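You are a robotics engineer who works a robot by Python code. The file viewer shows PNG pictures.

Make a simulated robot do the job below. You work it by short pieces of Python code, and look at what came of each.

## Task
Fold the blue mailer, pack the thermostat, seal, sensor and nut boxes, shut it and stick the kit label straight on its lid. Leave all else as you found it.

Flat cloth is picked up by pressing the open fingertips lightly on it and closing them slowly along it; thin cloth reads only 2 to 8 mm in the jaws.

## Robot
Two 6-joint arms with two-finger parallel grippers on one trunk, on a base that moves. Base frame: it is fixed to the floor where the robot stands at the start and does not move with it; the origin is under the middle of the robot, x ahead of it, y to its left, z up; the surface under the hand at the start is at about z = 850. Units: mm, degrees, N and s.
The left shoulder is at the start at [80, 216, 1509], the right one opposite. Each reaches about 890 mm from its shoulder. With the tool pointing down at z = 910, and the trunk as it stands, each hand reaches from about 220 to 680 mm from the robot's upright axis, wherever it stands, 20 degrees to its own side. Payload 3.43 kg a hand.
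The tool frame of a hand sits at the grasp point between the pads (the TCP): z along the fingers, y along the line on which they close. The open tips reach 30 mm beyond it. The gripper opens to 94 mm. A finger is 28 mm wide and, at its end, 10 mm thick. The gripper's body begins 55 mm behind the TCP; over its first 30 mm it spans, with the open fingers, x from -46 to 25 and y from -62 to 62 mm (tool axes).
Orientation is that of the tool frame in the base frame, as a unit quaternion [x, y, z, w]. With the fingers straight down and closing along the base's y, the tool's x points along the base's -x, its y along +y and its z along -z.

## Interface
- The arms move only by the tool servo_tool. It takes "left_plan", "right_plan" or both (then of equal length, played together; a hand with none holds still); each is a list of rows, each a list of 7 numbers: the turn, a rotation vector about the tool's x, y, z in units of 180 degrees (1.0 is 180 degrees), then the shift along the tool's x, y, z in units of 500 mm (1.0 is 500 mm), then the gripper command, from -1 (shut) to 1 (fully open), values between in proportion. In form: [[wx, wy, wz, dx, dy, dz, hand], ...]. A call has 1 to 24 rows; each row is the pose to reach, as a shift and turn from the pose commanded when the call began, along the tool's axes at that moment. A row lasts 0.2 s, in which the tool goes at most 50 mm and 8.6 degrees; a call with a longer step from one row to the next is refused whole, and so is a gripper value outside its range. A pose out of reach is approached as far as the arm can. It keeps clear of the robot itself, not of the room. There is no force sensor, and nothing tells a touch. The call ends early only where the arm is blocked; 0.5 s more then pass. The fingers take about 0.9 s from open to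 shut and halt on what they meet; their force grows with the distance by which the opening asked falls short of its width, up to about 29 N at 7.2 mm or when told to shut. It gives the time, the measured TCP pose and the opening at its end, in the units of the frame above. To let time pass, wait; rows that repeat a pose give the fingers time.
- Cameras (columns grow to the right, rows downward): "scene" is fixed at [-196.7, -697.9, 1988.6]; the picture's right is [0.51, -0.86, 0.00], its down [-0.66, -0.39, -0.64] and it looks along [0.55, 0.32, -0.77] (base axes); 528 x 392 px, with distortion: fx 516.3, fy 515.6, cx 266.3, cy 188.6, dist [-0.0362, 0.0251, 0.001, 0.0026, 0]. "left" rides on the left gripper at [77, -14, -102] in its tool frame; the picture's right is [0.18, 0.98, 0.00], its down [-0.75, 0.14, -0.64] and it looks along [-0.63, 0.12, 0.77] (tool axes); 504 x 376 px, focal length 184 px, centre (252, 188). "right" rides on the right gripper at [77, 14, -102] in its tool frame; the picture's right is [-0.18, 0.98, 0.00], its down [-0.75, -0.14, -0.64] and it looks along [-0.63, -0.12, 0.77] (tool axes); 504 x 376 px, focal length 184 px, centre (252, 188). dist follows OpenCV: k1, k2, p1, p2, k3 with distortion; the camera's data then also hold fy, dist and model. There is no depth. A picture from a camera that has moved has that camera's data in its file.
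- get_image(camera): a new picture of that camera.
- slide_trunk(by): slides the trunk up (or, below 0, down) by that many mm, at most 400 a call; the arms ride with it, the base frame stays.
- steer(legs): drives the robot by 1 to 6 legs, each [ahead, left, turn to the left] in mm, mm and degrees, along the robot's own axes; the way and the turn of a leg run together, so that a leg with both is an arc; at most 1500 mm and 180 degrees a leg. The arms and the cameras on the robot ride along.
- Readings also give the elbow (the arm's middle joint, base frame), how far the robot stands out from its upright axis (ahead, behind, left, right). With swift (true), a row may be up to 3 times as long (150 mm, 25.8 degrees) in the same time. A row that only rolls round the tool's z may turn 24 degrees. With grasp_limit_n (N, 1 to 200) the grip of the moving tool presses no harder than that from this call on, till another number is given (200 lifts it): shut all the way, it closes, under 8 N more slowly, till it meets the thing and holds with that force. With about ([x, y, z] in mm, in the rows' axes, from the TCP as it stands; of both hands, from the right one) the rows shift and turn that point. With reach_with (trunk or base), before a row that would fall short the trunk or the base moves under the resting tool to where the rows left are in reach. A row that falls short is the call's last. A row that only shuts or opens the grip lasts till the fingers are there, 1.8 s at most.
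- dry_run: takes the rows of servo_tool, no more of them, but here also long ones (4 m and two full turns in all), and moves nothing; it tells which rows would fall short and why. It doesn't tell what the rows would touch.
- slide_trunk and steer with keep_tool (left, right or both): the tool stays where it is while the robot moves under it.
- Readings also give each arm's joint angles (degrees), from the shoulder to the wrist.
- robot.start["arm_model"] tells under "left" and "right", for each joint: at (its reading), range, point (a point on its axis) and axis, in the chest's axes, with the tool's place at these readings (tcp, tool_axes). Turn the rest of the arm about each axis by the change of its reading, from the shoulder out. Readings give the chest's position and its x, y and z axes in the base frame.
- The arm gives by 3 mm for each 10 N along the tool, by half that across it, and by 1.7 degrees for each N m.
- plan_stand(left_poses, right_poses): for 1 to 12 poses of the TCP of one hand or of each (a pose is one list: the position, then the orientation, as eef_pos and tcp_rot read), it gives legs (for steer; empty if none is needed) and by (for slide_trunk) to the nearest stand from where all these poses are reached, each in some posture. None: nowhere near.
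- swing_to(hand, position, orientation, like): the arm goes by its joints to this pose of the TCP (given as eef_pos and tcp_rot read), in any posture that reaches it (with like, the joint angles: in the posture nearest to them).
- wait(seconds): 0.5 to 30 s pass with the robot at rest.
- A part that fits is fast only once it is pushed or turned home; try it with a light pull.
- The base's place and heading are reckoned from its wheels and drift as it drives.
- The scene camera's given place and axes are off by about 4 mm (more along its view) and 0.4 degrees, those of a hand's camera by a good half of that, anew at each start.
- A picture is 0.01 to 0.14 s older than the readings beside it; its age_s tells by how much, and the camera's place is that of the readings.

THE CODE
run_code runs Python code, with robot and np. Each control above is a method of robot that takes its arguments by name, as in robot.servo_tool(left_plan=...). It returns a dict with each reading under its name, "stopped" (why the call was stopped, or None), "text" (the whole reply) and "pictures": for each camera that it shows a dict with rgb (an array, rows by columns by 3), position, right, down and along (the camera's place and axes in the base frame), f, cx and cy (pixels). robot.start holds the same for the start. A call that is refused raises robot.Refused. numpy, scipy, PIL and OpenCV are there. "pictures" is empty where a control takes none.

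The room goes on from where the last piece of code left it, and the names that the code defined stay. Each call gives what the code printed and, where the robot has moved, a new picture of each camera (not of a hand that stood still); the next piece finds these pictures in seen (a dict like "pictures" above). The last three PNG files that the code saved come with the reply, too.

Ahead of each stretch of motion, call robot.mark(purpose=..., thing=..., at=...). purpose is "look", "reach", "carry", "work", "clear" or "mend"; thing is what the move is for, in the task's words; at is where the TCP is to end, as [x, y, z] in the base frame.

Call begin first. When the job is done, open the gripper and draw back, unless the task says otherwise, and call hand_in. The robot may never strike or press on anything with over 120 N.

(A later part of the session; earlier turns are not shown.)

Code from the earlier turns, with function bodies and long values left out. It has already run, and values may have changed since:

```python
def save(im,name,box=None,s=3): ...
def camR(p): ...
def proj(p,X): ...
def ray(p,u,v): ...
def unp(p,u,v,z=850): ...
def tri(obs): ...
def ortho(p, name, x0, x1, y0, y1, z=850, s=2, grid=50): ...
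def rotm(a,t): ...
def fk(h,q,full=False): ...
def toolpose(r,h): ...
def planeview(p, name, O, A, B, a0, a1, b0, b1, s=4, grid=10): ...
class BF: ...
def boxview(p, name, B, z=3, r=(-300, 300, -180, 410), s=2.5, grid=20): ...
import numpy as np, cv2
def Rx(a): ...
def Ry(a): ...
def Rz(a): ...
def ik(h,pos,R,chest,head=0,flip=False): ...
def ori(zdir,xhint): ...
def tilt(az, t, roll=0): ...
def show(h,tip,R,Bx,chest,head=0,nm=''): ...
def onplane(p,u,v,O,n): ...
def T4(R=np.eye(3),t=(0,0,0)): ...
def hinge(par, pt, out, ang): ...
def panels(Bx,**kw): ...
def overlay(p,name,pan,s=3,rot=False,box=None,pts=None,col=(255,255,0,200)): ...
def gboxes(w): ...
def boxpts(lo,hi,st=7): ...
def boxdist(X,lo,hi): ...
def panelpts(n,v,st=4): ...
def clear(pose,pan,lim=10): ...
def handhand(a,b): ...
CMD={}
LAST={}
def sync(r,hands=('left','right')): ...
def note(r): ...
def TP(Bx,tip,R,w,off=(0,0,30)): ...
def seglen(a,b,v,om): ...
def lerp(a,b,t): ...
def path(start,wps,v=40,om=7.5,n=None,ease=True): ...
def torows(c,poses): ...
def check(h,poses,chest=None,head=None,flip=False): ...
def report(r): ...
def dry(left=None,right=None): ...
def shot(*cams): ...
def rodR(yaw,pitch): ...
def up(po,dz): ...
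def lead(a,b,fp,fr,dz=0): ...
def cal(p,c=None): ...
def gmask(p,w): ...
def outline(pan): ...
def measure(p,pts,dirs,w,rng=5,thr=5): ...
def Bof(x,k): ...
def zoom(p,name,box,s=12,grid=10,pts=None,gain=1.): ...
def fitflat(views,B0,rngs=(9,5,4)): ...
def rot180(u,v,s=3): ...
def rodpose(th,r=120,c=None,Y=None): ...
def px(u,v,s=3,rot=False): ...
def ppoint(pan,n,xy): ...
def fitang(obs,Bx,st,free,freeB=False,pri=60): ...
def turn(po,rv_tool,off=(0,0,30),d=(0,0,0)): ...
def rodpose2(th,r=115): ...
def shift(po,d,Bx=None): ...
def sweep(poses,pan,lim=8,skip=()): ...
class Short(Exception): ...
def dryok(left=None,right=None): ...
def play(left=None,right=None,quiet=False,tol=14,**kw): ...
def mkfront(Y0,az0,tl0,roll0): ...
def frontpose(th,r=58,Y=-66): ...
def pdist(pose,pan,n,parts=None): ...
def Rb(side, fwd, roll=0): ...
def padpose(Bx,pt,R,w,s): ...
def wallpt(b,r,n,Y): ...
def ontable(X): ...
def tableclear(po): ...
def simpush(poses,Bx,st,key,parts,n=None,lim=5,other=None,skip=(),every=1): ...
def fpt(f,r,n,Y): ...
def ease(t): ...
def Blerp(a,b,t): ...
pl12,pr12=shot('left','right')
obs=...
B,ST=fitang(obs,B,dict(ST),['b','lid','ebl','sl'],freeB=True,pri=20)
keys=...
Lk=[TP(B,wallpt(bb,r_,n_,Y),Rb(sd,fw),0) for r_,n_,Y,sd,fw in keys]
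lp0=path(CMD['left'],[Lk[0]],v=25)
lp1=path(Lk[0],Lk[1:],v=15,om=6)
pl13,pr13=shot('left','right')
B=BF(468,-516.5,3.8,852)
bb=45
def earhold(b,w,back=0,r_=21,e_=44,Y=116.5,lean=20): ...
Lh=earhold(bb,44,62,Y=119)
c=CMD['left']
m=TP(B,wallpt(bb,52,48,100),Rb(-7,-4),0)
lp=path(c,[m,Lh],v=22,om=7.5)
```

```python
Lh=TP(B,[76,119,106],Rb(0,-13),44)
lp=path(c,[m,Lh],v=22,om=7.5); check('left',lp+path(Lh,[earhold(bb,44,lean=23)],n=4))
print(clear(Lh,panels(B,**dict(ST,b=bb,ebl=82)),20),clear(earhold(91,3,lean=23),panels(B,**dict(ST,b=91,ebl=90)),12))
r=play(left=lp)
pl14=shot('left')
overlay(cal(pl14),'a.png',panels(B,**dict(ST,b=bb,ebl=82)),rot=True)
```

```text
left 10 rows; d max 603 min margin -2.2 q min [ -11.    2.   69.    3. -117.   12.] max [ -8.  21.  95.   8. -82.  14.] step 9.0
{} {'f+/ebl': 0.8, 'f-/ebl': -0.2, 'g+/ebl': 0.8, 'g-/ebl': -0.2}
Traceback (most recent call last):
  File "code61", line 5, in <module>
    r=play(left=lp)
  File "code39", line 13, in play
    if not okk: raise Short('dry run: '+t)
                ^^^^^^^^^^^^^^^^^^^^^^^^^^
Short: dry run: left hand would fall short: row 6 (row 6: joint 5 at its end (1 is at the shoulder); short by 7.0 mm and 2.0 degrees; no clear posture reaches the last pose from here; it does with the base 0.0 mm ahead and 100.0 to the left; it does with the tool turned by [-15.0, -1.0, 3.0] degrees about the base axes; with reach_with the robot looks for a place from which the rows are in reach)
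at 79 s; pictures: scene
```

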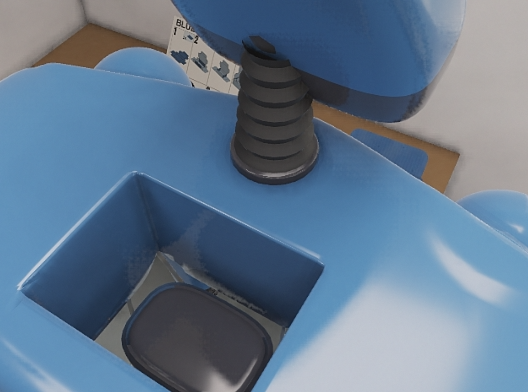

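```python
Lh=TP(B,[68,119,101],Rb(0,-8),44)
lp=path(c,[m,Lh],v=22,om=7.5); check('left',lp+path(Lh,[earhold(bb,44,lean=23)],n=4))
print(clear(Lh,panels(B,**dict(ST,b=bb,ebl=82)),20))
r=play(left=lp)
pl14=shot('left')
overlay(cal(pl14),'a.png',panels(B,**dict(ST,b=bb,ebl=82)),rot=True)
```

```text
left 10 rows; d max 603 min margin 1.1 q min [ -11.    2.   69.    2. -114.   12.] max [ -8.  21.  95.   8. -82.  14.] step 9.0
{'f+/ebl': 16.6}
left tcp [ 532.8 -393.7  983.1] err [ 0.7 -0.7  0.4] rot err [-0.2 -0.3  0.1] w 44.1 q [  -9.   14.   93.    2. -114.   13.]
right tcp [ 395.5 -603.8  907.9] err [-1.1  0.8 -1.3] rot err [-0.   0.1 -0.1] w 12.6 q [-21. -12. 108.  14. -89. -72.]
t 80.3 chest [49.4, -541.9, 1476.0] stopped None
at 80 s; pictures: scene, left, a.png
```

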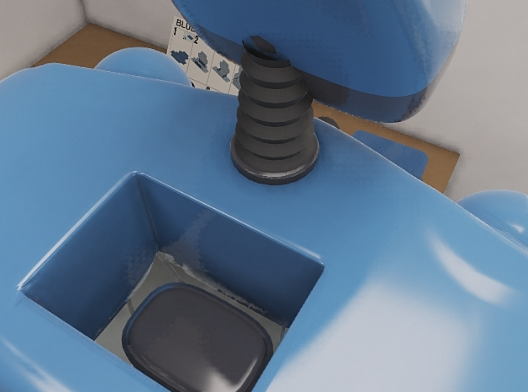

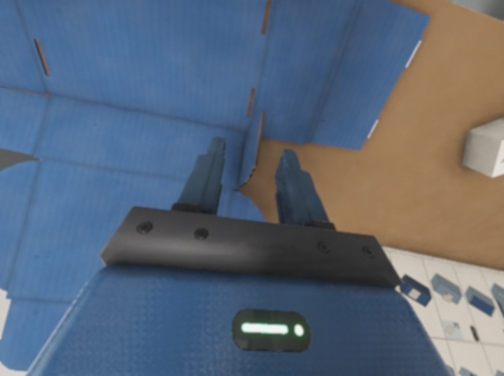

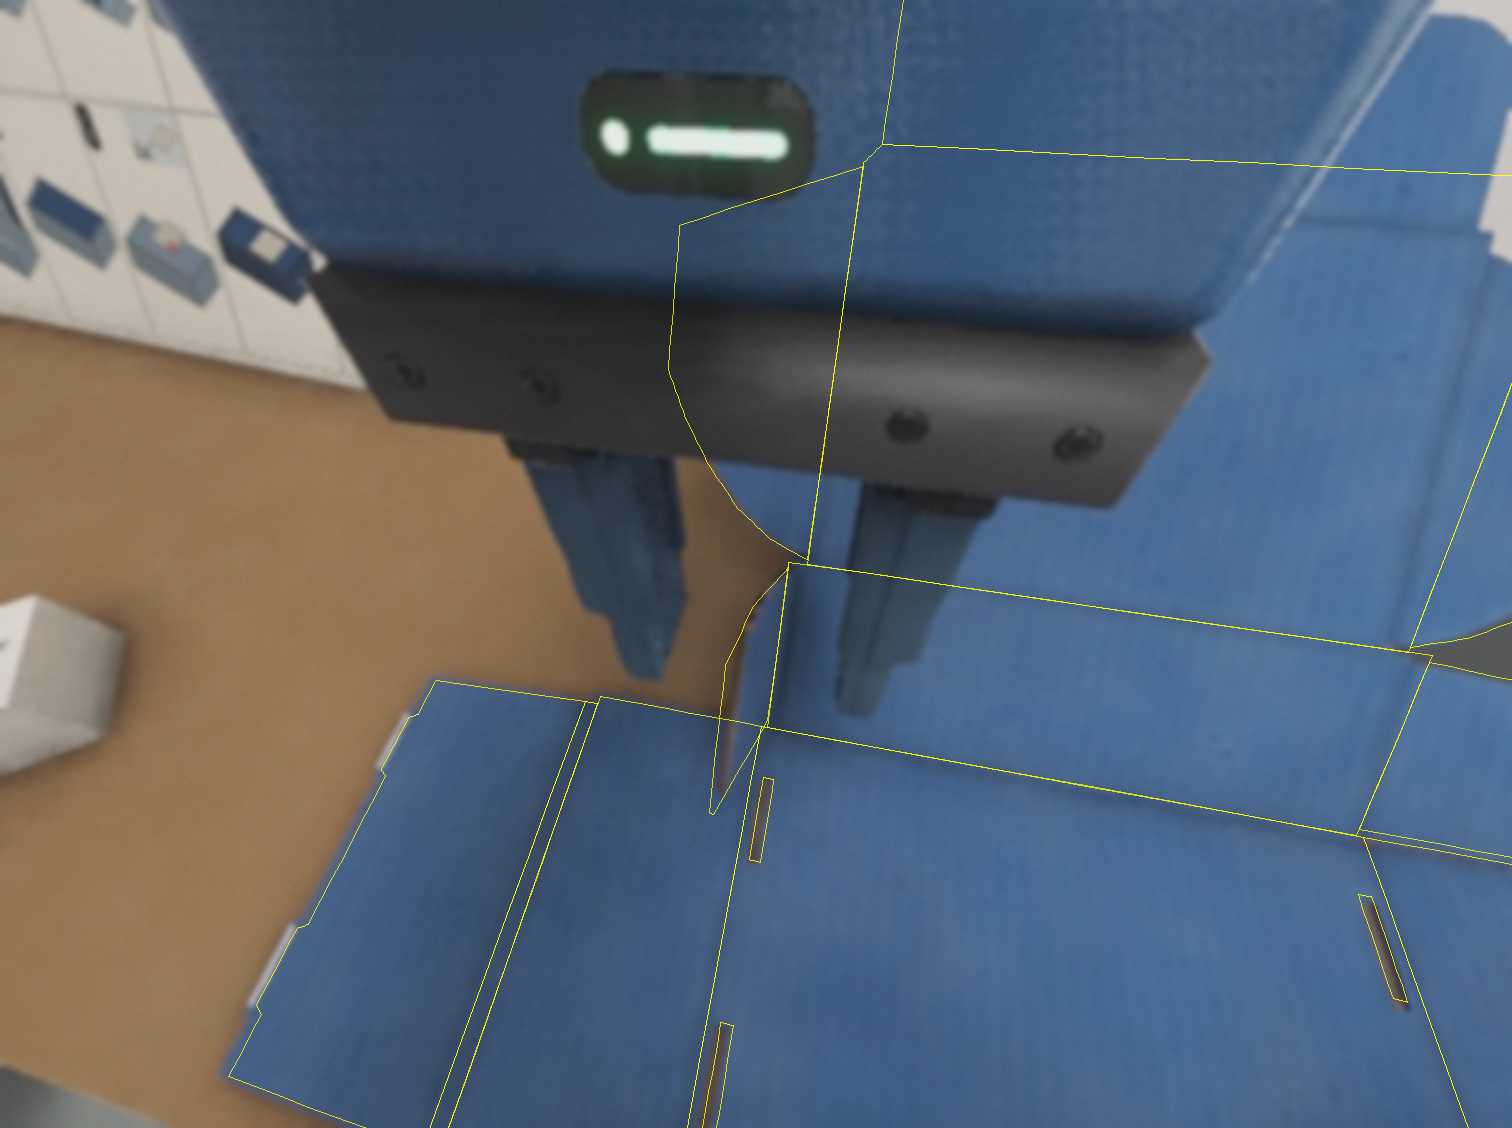

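```python
obs=[(pl14,'tuck',(0,-103),px(1480,231,rot=True)),(pl14,'b',(75,-116),px(1415,659,rot=True)),(pl14,'ebl',(69.5,-4.5),px(722,795,rot=True)),(pl14,'ebl',(48,-69),px(757,607,rot=True)),
(pl14,'base',(56,111.5,1.2),px(768,779,rot=True)),(pl14,'base',(25,111.5,1.2),px(755,861,rot=True)),(pl14,'base',(56,-111.5,1.2),px(1366,895,rot=True)),(pl14,'base',(25,-111.5,1.2),px(1403,1008,rot=True)),(pl14,'il',(73,-70.5),px(433,680,rot=True)),(pl14,'il',(73,70.5),px(222,1076,rot=True))]
B,ST=fitang(obs,B,dict(ST,b=42,ebl=85),['b','lid','ebl'],freeB=True,pri=20)
bb=ST['b']
G=earhold(bb,30,lean=26); check('left',path(CMD['left'],[G],n=5)); print(clear(G,panels(B,**ST),10)); print(clear(earhold(91,3,lean=26),panels(B,**dict(ST,b=91,ebl=90)),15))
```

```text
{'b': 40.7, 'lid': -4.4, 'ebl': 84.6} [ 466.4 -515.4    3.5] res [ 1.3  2.6 -0.7  1.   1.2 -3.2 -1.2  4.   0.5 -0.2  1.1 -0.5 -0.5 -2.3 -0.1 -0.1 -0.5  0.1 -1.   0.4]
left 5 rows; d max 610 min margin 1.0 q min [  -9.   15.   66.    2. -114.   12.] max [  -8.   23.   89.    5. -112.   13.] step 7.0
{'f+/ebl': 7.9, 'g+/ebl': 7.5}
{'f+/base': 12.7, 'f-/base': 12.7, 'cam/f': 14.5, 'cam/efl': 9.7, 'f+/ebl': 0.8, 'f-/ebl': -0.2, 'g+/ebl': 0.8, 'g-/ebl': -0.2, 'f+/sl': 12.7, 'f-/sl': 13.1}
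at 80 s; pictures: none, as the robot has not moved
```

```python
B=BF(467,-515.8,3.6,851.5)
G=earhold(bb,30,lean=26); Gc=earhold(bb,0,lean=26)
r=play(left=path(CMD['left'],[G],n=4)+[Gc]*3,grasp_limit_n=200)
wl=r['left_gripper_width']
if 0.5<wl<6:
    robot.mark(purpose='work',thing='blue mailer back wall',at=[float(v) for v in earhold(91,0,lean=26)[0]])
    r=play(left=path(Gc,[earhold(b_,0,lean=26) for b_ in np.linspace(45,91,10)],v=12,om=6))
pl15,pr15=shot('left','right')
ST.update(b=91,lid=0,ebl=90)
overlay(cal(pl15),'a.png',panels(B,**ST),rot=True); overlay(cal(pr15),'b.png',panels(B,**ST),rot=True)
```

```text
left tcp [ 536.2 -396.   927. ] err [ 0.5 -1.3 -0.3] rot err [-0.1  0.1  0. ] w 6.3 q [  -8.   23.   67.    5. -112.   12.]
right tcp [ 395.5 -603.8  907.9] err [-1.1  0.8 -1.3] rot err [-0.   0.1 -0.1] w 12.6 q [-21. -12. 108.  14. -89. -72.]
t 82.6 chest [49.4, -541.8, 1476.0] stopped None
at 83 s; pictures: scene, left, a.png, b.png
```

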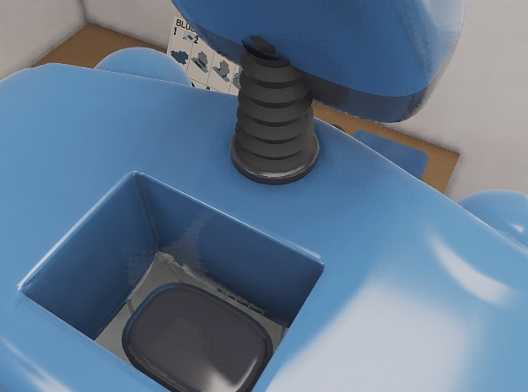

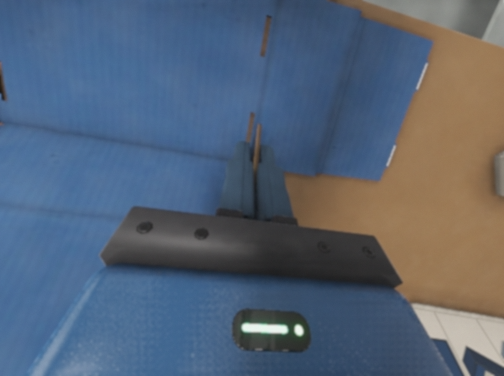

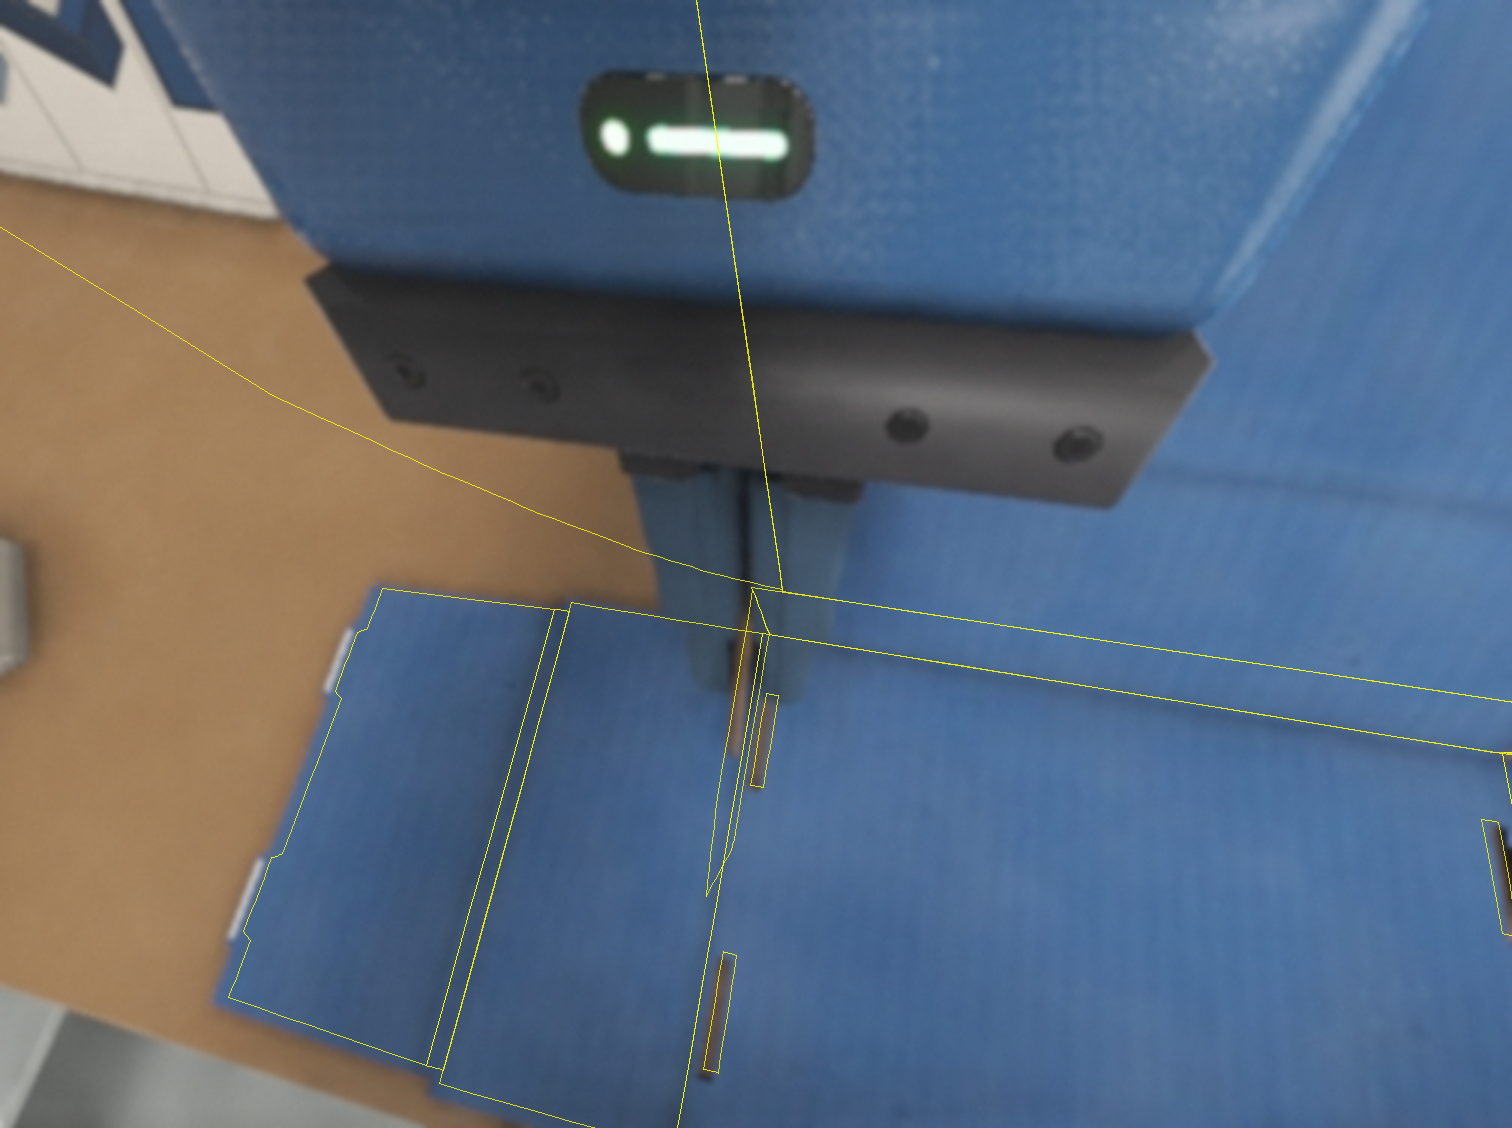

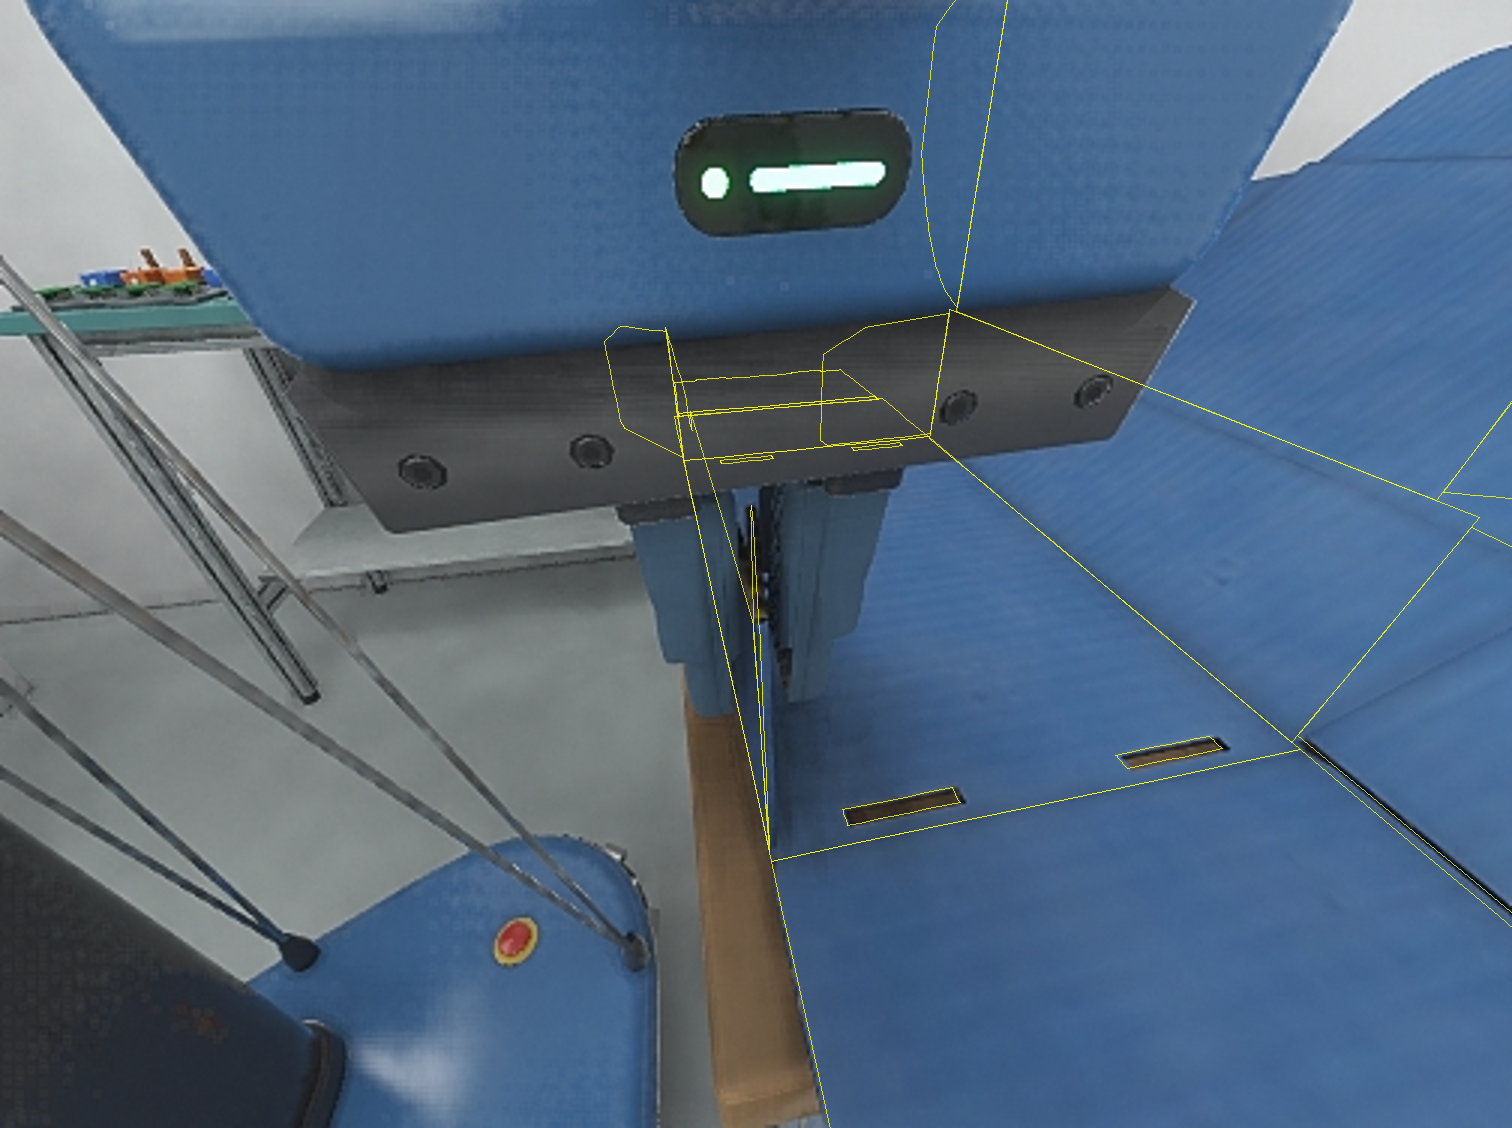

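```python
robot.mark(purpose='work',thing='blue mailer back wall',at=[float(v) for v in earhold(91,0,lean=26)[0]])
r=play(left=path(Gc,[earhold(b_,0,lean=26) for b_ in np.linspace(45,91,10)],v=12,om=6))
pl15,pr15=shot('left','right')
overlay(cal(pl15),'a.png',panels(B,**ST),rot=True); overlay(cal(pr15),'b.png',panels(B,**ST),rot=True)
```

```text
left tcp [ 479.5 -399.4  899.6] err [ 0.8 -1.1 -0.1] rot err [-0.1  0.3 -0.1] w 6.3 q [-17. -13. 105. -10. -66.  22.]
right tcp [ 395.7 -603.7  907.9] err [-0.9  0.9 -1.3] rot err [ 0.1 -0.2 -0.1] w 12.7 q [-21. -12. 108.  14. -89. -72.]
t 85.1 chest [49.2, -541.8, 1476.0] stopped None
at 85 s; pictures: scene, left, a.png, b.png
```

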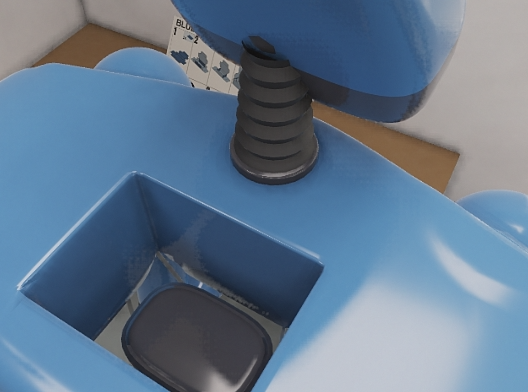

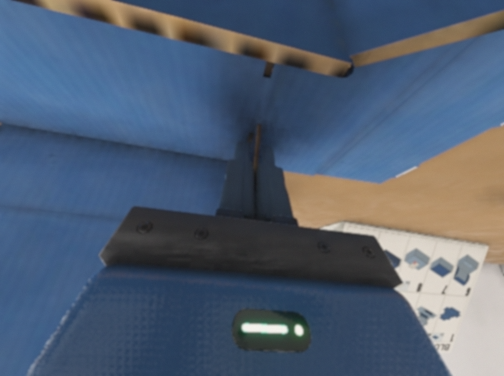

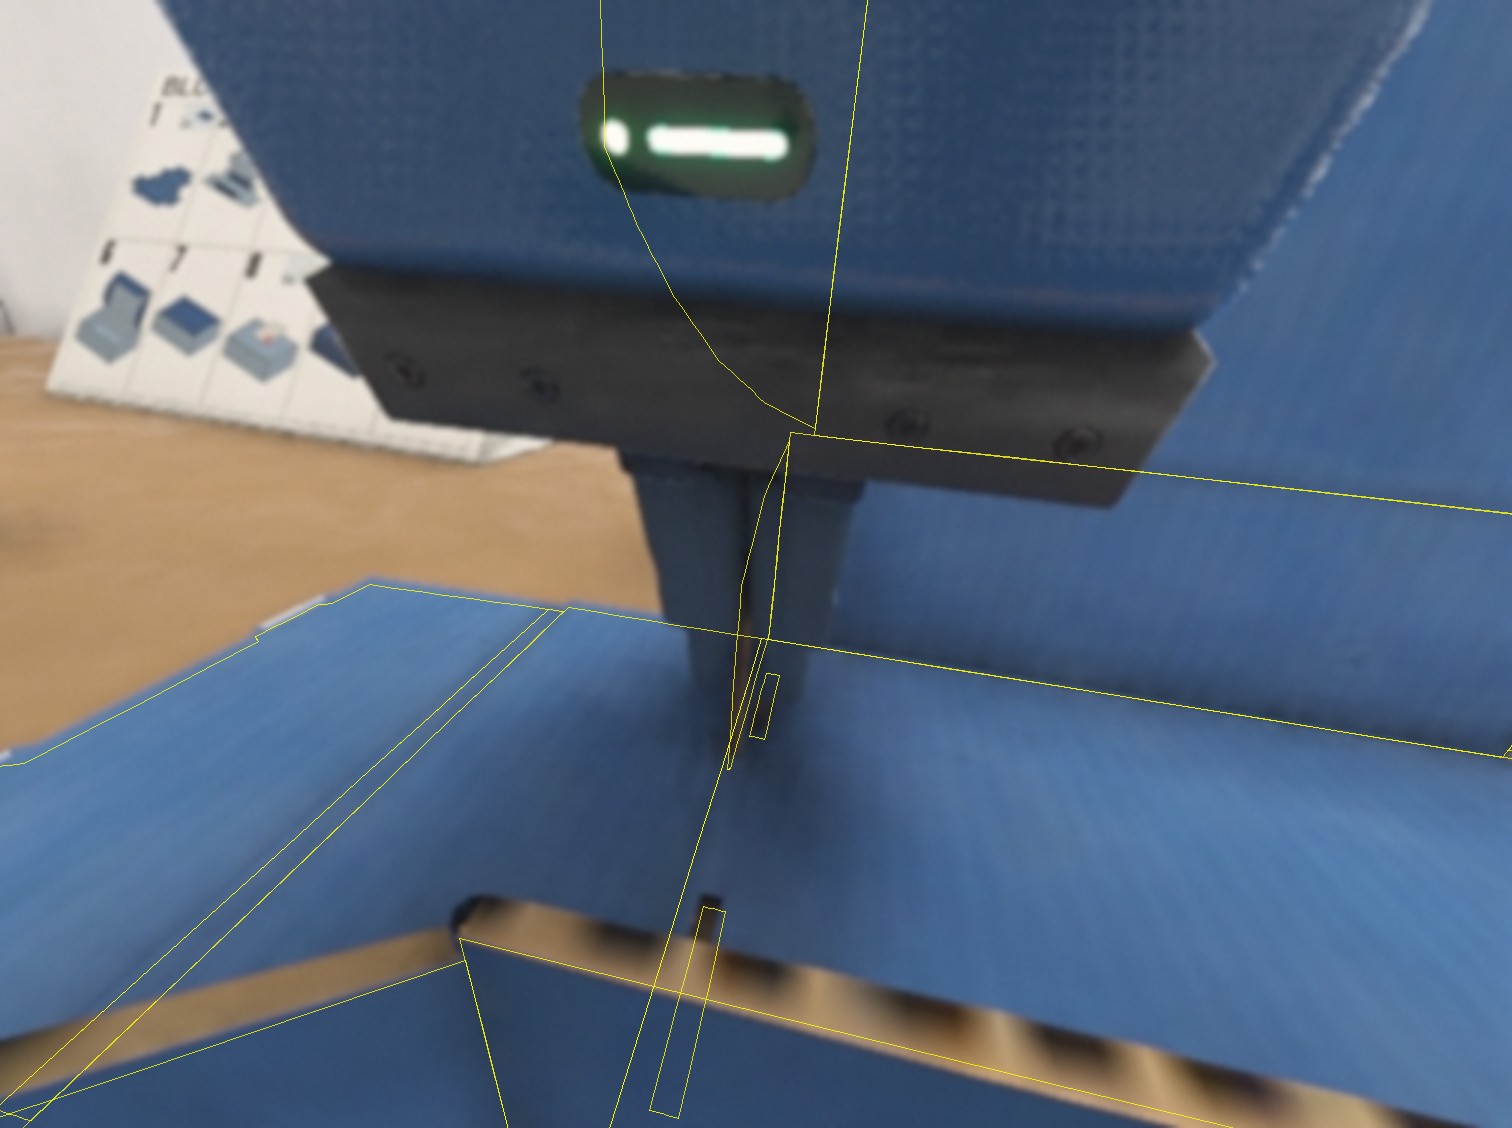

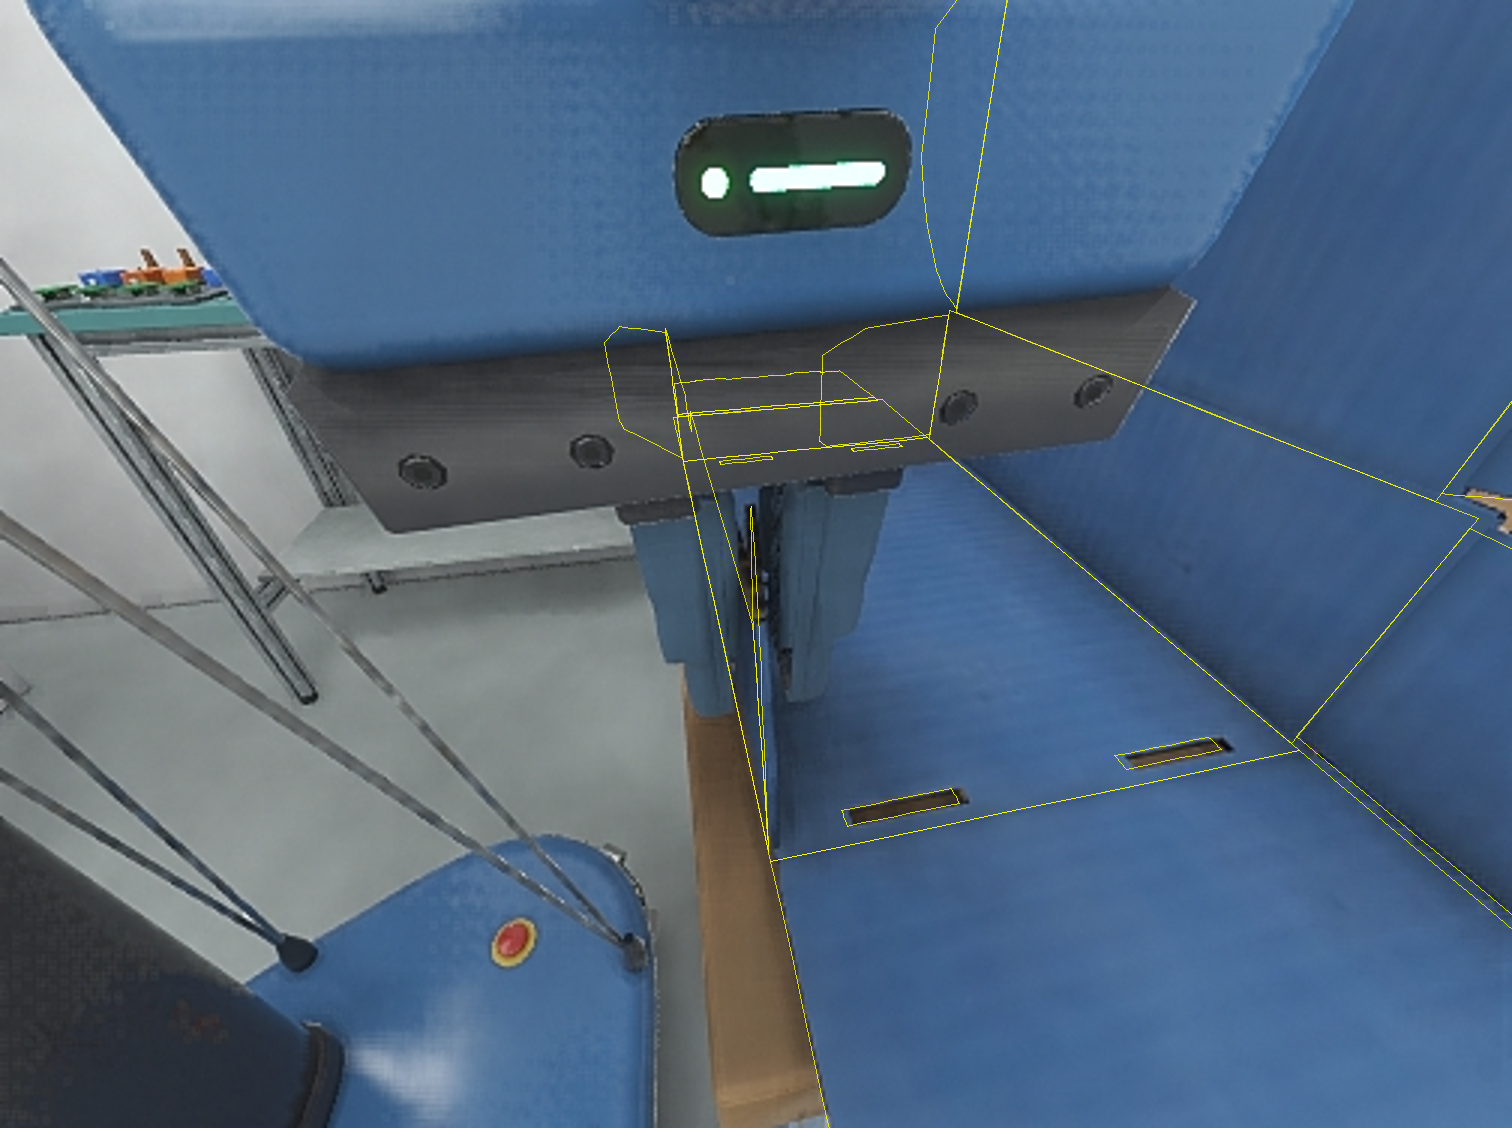

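```python
import inspect
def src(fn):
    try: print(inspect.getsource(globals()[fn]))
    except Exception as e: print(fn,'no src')
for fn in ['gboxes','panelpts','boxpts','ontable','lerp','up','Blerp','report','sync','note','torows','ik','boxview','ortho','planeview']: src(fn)
print(CMD['left'][0],CMD['left'][2],CMD['right'][0],CMD['right'][2])
print({k:v for k,v in gboxes(10).items()})
S=shot('left','right','scene')
print(type(S))
pan=panels(B,**ST); print({k:(v[0]) for k,v in pan.items()})
```

```text
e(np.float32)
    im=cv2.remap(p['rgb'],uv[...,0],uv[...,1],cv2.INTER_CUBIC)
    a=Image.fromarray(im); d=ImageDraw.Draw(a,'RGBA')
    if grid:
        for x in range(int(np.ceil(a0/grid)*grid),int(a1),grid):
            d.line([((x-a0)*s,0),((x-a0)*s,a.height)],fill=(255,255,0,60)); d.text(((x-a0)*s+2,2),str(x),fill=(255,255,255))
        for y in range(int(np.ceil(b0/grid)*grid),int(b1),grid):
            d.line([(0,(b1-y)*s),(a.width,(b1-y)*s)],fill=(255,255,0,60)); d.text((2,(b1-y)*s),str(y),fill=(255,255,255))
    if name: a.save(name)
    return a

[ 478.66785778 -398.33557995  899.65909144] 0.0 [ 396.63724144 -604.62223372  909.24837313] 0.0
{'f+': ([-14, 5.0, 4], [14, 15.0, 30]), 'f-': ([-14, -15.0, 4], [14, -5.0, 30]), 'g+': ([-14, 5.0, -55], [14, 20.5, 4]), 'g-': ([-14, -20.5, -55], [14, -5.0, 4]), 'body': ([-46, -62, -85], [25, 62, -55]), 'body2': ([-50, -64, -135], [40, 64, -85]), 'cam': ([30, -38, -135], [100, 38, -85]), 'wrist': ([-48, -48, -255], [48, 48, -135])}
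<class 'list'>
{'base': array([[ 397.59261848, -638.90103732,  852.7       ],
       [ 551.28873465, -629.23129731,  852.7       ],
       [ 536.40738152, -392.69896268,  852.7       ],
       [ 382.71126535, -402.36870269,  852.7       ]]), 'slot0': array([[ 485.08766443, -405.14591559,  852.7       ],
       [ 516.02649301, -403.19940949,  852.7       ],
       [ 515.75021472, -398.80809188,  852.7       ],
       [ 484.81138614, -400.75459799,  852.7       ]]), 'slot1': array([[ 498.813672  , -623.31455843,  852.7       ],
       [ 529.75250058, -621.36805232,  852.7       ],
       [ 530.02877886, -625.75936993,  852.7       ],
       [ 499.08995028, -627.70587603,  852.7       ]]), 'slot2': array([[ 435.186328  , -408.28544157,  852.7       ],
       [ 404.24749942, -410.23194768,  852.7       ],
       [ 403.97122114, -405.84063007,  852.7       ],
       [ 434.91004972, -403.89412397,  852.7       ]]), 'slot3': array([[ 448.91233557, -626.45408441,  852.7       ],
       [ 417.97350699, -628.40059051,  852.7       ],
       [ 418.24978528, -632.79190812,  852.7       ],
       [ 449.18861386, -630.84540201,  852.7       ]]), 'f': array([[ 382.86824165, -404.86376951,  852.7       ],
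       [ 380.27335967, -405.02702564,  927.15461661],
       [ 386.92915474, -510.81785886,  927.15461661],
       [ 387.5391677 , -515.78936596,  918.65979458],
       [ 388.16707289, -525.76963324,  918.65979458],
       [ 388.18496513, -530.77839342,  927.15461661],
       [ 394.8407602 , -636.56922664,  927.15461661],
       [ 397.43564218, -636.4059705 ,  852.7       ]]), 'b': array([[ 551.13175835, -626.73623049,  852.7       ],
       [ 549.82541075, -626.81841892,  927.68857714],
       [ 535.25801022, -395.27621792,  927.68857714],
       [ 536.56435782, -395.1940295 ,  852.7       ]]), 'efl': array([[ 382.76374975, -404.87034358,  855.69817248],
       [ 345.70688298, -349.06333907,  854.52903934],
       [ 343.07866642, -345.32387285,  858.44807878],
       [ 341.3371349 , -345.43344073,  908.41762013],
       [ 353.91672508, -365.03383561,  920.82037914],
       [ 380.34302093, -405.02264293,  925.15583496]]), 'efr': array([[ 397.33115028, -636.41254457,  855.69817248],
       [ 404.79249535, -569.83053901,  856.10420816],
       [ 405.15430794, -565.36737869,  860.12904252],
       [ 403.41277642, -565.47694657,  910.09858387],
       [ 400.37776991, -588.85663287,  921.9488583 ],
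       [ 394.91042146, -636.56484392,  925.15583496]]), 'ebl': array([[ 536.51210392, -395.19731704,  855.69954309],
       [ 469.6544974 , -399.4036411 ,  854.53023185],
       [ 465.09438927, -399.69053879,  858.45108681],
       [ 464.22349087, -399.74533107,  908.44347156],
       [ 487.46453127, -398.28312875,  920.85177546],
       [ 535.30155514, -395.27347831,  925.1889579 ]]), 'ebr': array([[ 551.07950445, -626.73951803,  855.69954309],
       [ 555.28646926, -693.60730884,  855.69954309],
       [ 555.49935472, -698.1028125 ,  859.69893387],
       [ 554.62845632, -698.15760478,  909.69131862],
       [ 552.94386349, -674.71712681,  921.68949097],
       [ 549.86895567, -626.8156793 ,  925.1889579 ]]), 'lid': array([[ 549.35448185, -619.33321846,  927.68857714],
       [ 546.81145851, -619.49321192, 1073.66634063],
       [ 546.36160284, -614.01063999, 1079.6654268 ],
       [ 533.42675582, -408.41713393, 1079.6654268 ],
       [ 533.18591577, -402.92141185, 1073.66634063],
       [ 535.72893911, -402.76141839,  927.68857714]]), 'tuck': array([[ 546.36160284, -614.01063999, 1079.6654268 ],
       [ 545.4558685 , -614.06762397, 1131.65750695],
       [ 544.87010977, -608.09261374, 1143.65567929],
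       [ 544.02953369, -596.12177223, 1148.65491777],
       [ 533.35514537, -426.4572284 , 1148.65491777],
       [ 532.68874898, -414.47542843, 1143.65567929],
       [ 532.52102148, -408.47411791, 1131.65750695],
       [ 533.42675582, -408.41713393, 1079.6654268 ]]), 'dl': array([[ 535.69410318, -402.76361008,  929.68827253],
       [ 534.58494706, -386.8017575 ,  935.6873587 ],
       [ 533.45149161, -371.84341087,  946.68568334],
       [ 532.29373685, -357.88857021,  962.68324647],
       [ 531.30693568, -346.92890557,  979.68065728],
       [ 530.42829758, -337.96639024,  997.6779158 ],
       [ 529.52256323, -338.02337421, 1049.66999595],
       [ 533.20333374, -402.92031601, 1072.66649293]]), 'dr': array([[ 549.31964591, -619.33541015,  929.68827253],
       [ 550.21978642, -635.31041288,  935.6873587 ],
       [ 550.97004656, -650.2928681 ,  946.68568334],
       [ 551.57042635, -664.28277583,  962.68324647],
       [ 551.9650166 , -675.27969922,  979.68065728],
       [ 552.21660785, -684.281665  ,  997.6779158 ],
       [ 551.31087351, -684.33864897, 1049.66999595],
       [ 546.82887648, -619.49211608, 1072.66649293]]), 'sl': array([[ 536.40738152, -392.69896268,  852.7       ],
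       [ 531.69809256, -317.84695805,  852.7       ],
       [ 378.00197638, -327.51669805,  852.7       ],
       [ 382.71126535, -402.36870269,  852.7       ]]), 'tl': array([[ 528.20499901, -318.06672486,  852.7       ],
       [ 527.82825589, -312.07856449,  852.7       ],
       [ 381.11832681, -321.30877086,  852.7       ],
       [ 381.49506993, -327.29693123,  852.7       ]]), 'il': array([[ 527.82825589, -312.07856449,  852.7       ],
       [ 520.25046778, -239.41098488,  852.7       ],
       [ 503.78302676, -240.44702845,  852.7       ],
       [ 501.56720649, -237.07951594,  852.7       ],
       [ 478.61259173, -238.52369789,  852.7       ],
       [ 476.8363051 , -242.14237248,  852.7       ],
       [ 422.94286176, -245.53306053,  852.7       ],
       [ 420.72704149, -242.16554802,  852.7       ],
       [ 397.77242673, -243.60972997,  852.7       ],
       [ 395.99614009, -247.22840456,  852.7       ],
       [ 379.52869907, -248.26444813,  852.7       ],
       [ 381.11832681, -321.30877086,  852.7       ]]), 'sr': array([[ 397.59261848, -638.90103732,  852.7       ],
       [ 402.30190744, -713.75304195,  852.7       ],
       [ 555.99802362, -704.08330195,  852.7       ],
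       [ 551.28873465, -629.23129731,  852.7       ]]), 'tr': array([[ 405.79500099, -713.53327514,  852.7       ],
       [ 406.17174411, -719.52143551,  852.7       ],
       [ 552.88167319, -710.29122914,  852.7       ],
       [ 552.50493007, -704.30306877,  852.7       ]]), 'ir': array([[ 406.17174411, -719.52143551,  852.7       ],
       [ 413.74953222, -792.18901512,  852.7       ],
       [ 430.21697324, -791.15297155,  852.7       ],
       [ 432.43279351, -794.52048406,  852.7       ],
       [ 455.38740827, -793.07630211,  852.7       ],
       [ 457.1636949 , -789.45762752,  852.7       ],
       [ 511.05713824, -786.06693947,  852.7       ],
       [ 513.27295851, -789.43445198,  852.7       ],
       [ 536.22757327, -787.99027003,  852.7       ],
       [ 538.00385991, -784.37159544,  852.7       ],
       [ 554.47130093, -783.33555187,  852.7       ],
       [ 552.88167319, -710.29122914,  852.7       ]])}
at 85 s; pictures: none, as the robot has not moved
```

```python
pl,pr,ps=S
B=BF(468.5,-516,3.6,851.5)
overlay(cal(pl),'l.png',panels(B,**ST)); overlay(cal(pr),'r.png',panels(B,**ST)); save(ps['rgb'],'s.png',s=2)
print(LAST['text'])
```

```text
time: 85.1
left_eef_pos: [479.5, -399.4, 899.6]
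left_tcp_rot: [-0.03, 0.972, 0.006, 0.231]
left_gripper_width: 6.3
left_joint angles: [-17.1, -13.4, 0.0, 104.7, -9.8, -66.4, 22.5]
left_elbow: [84.5, -312.6, 1116.6]
right_eef_pos: [395.7, -603.7, 907.9]
right_tcp_rot: [0.72, -0.681, -0.082, -0.104]
right_gripper_width: 12.7
right_joint angles: [-20.6, -12.1, 0.0, 107.6, 13.6, -88.8, -71.8]
right_elbow: [89.6, -772.4, 1111.6]
left joints allow a turn about the tool's z of: [190.0, -150.0]
trunk travel left (down, up): [-807.0, 33.0]
robot x, y, heading: [53.4, -544.3, 0.2]
stands out: [456.0, 349.0, 335.0, 329.0]
chest position: [49.2, -541.8, 1476.0]
chest axes: [[1.0, 0.0034, 0.0002], [-0.0034, 1.0, 0.0], [-0.0002, 0.0, 1.0]]
at 85 s; pictures: l.png, r.png, s.png
```

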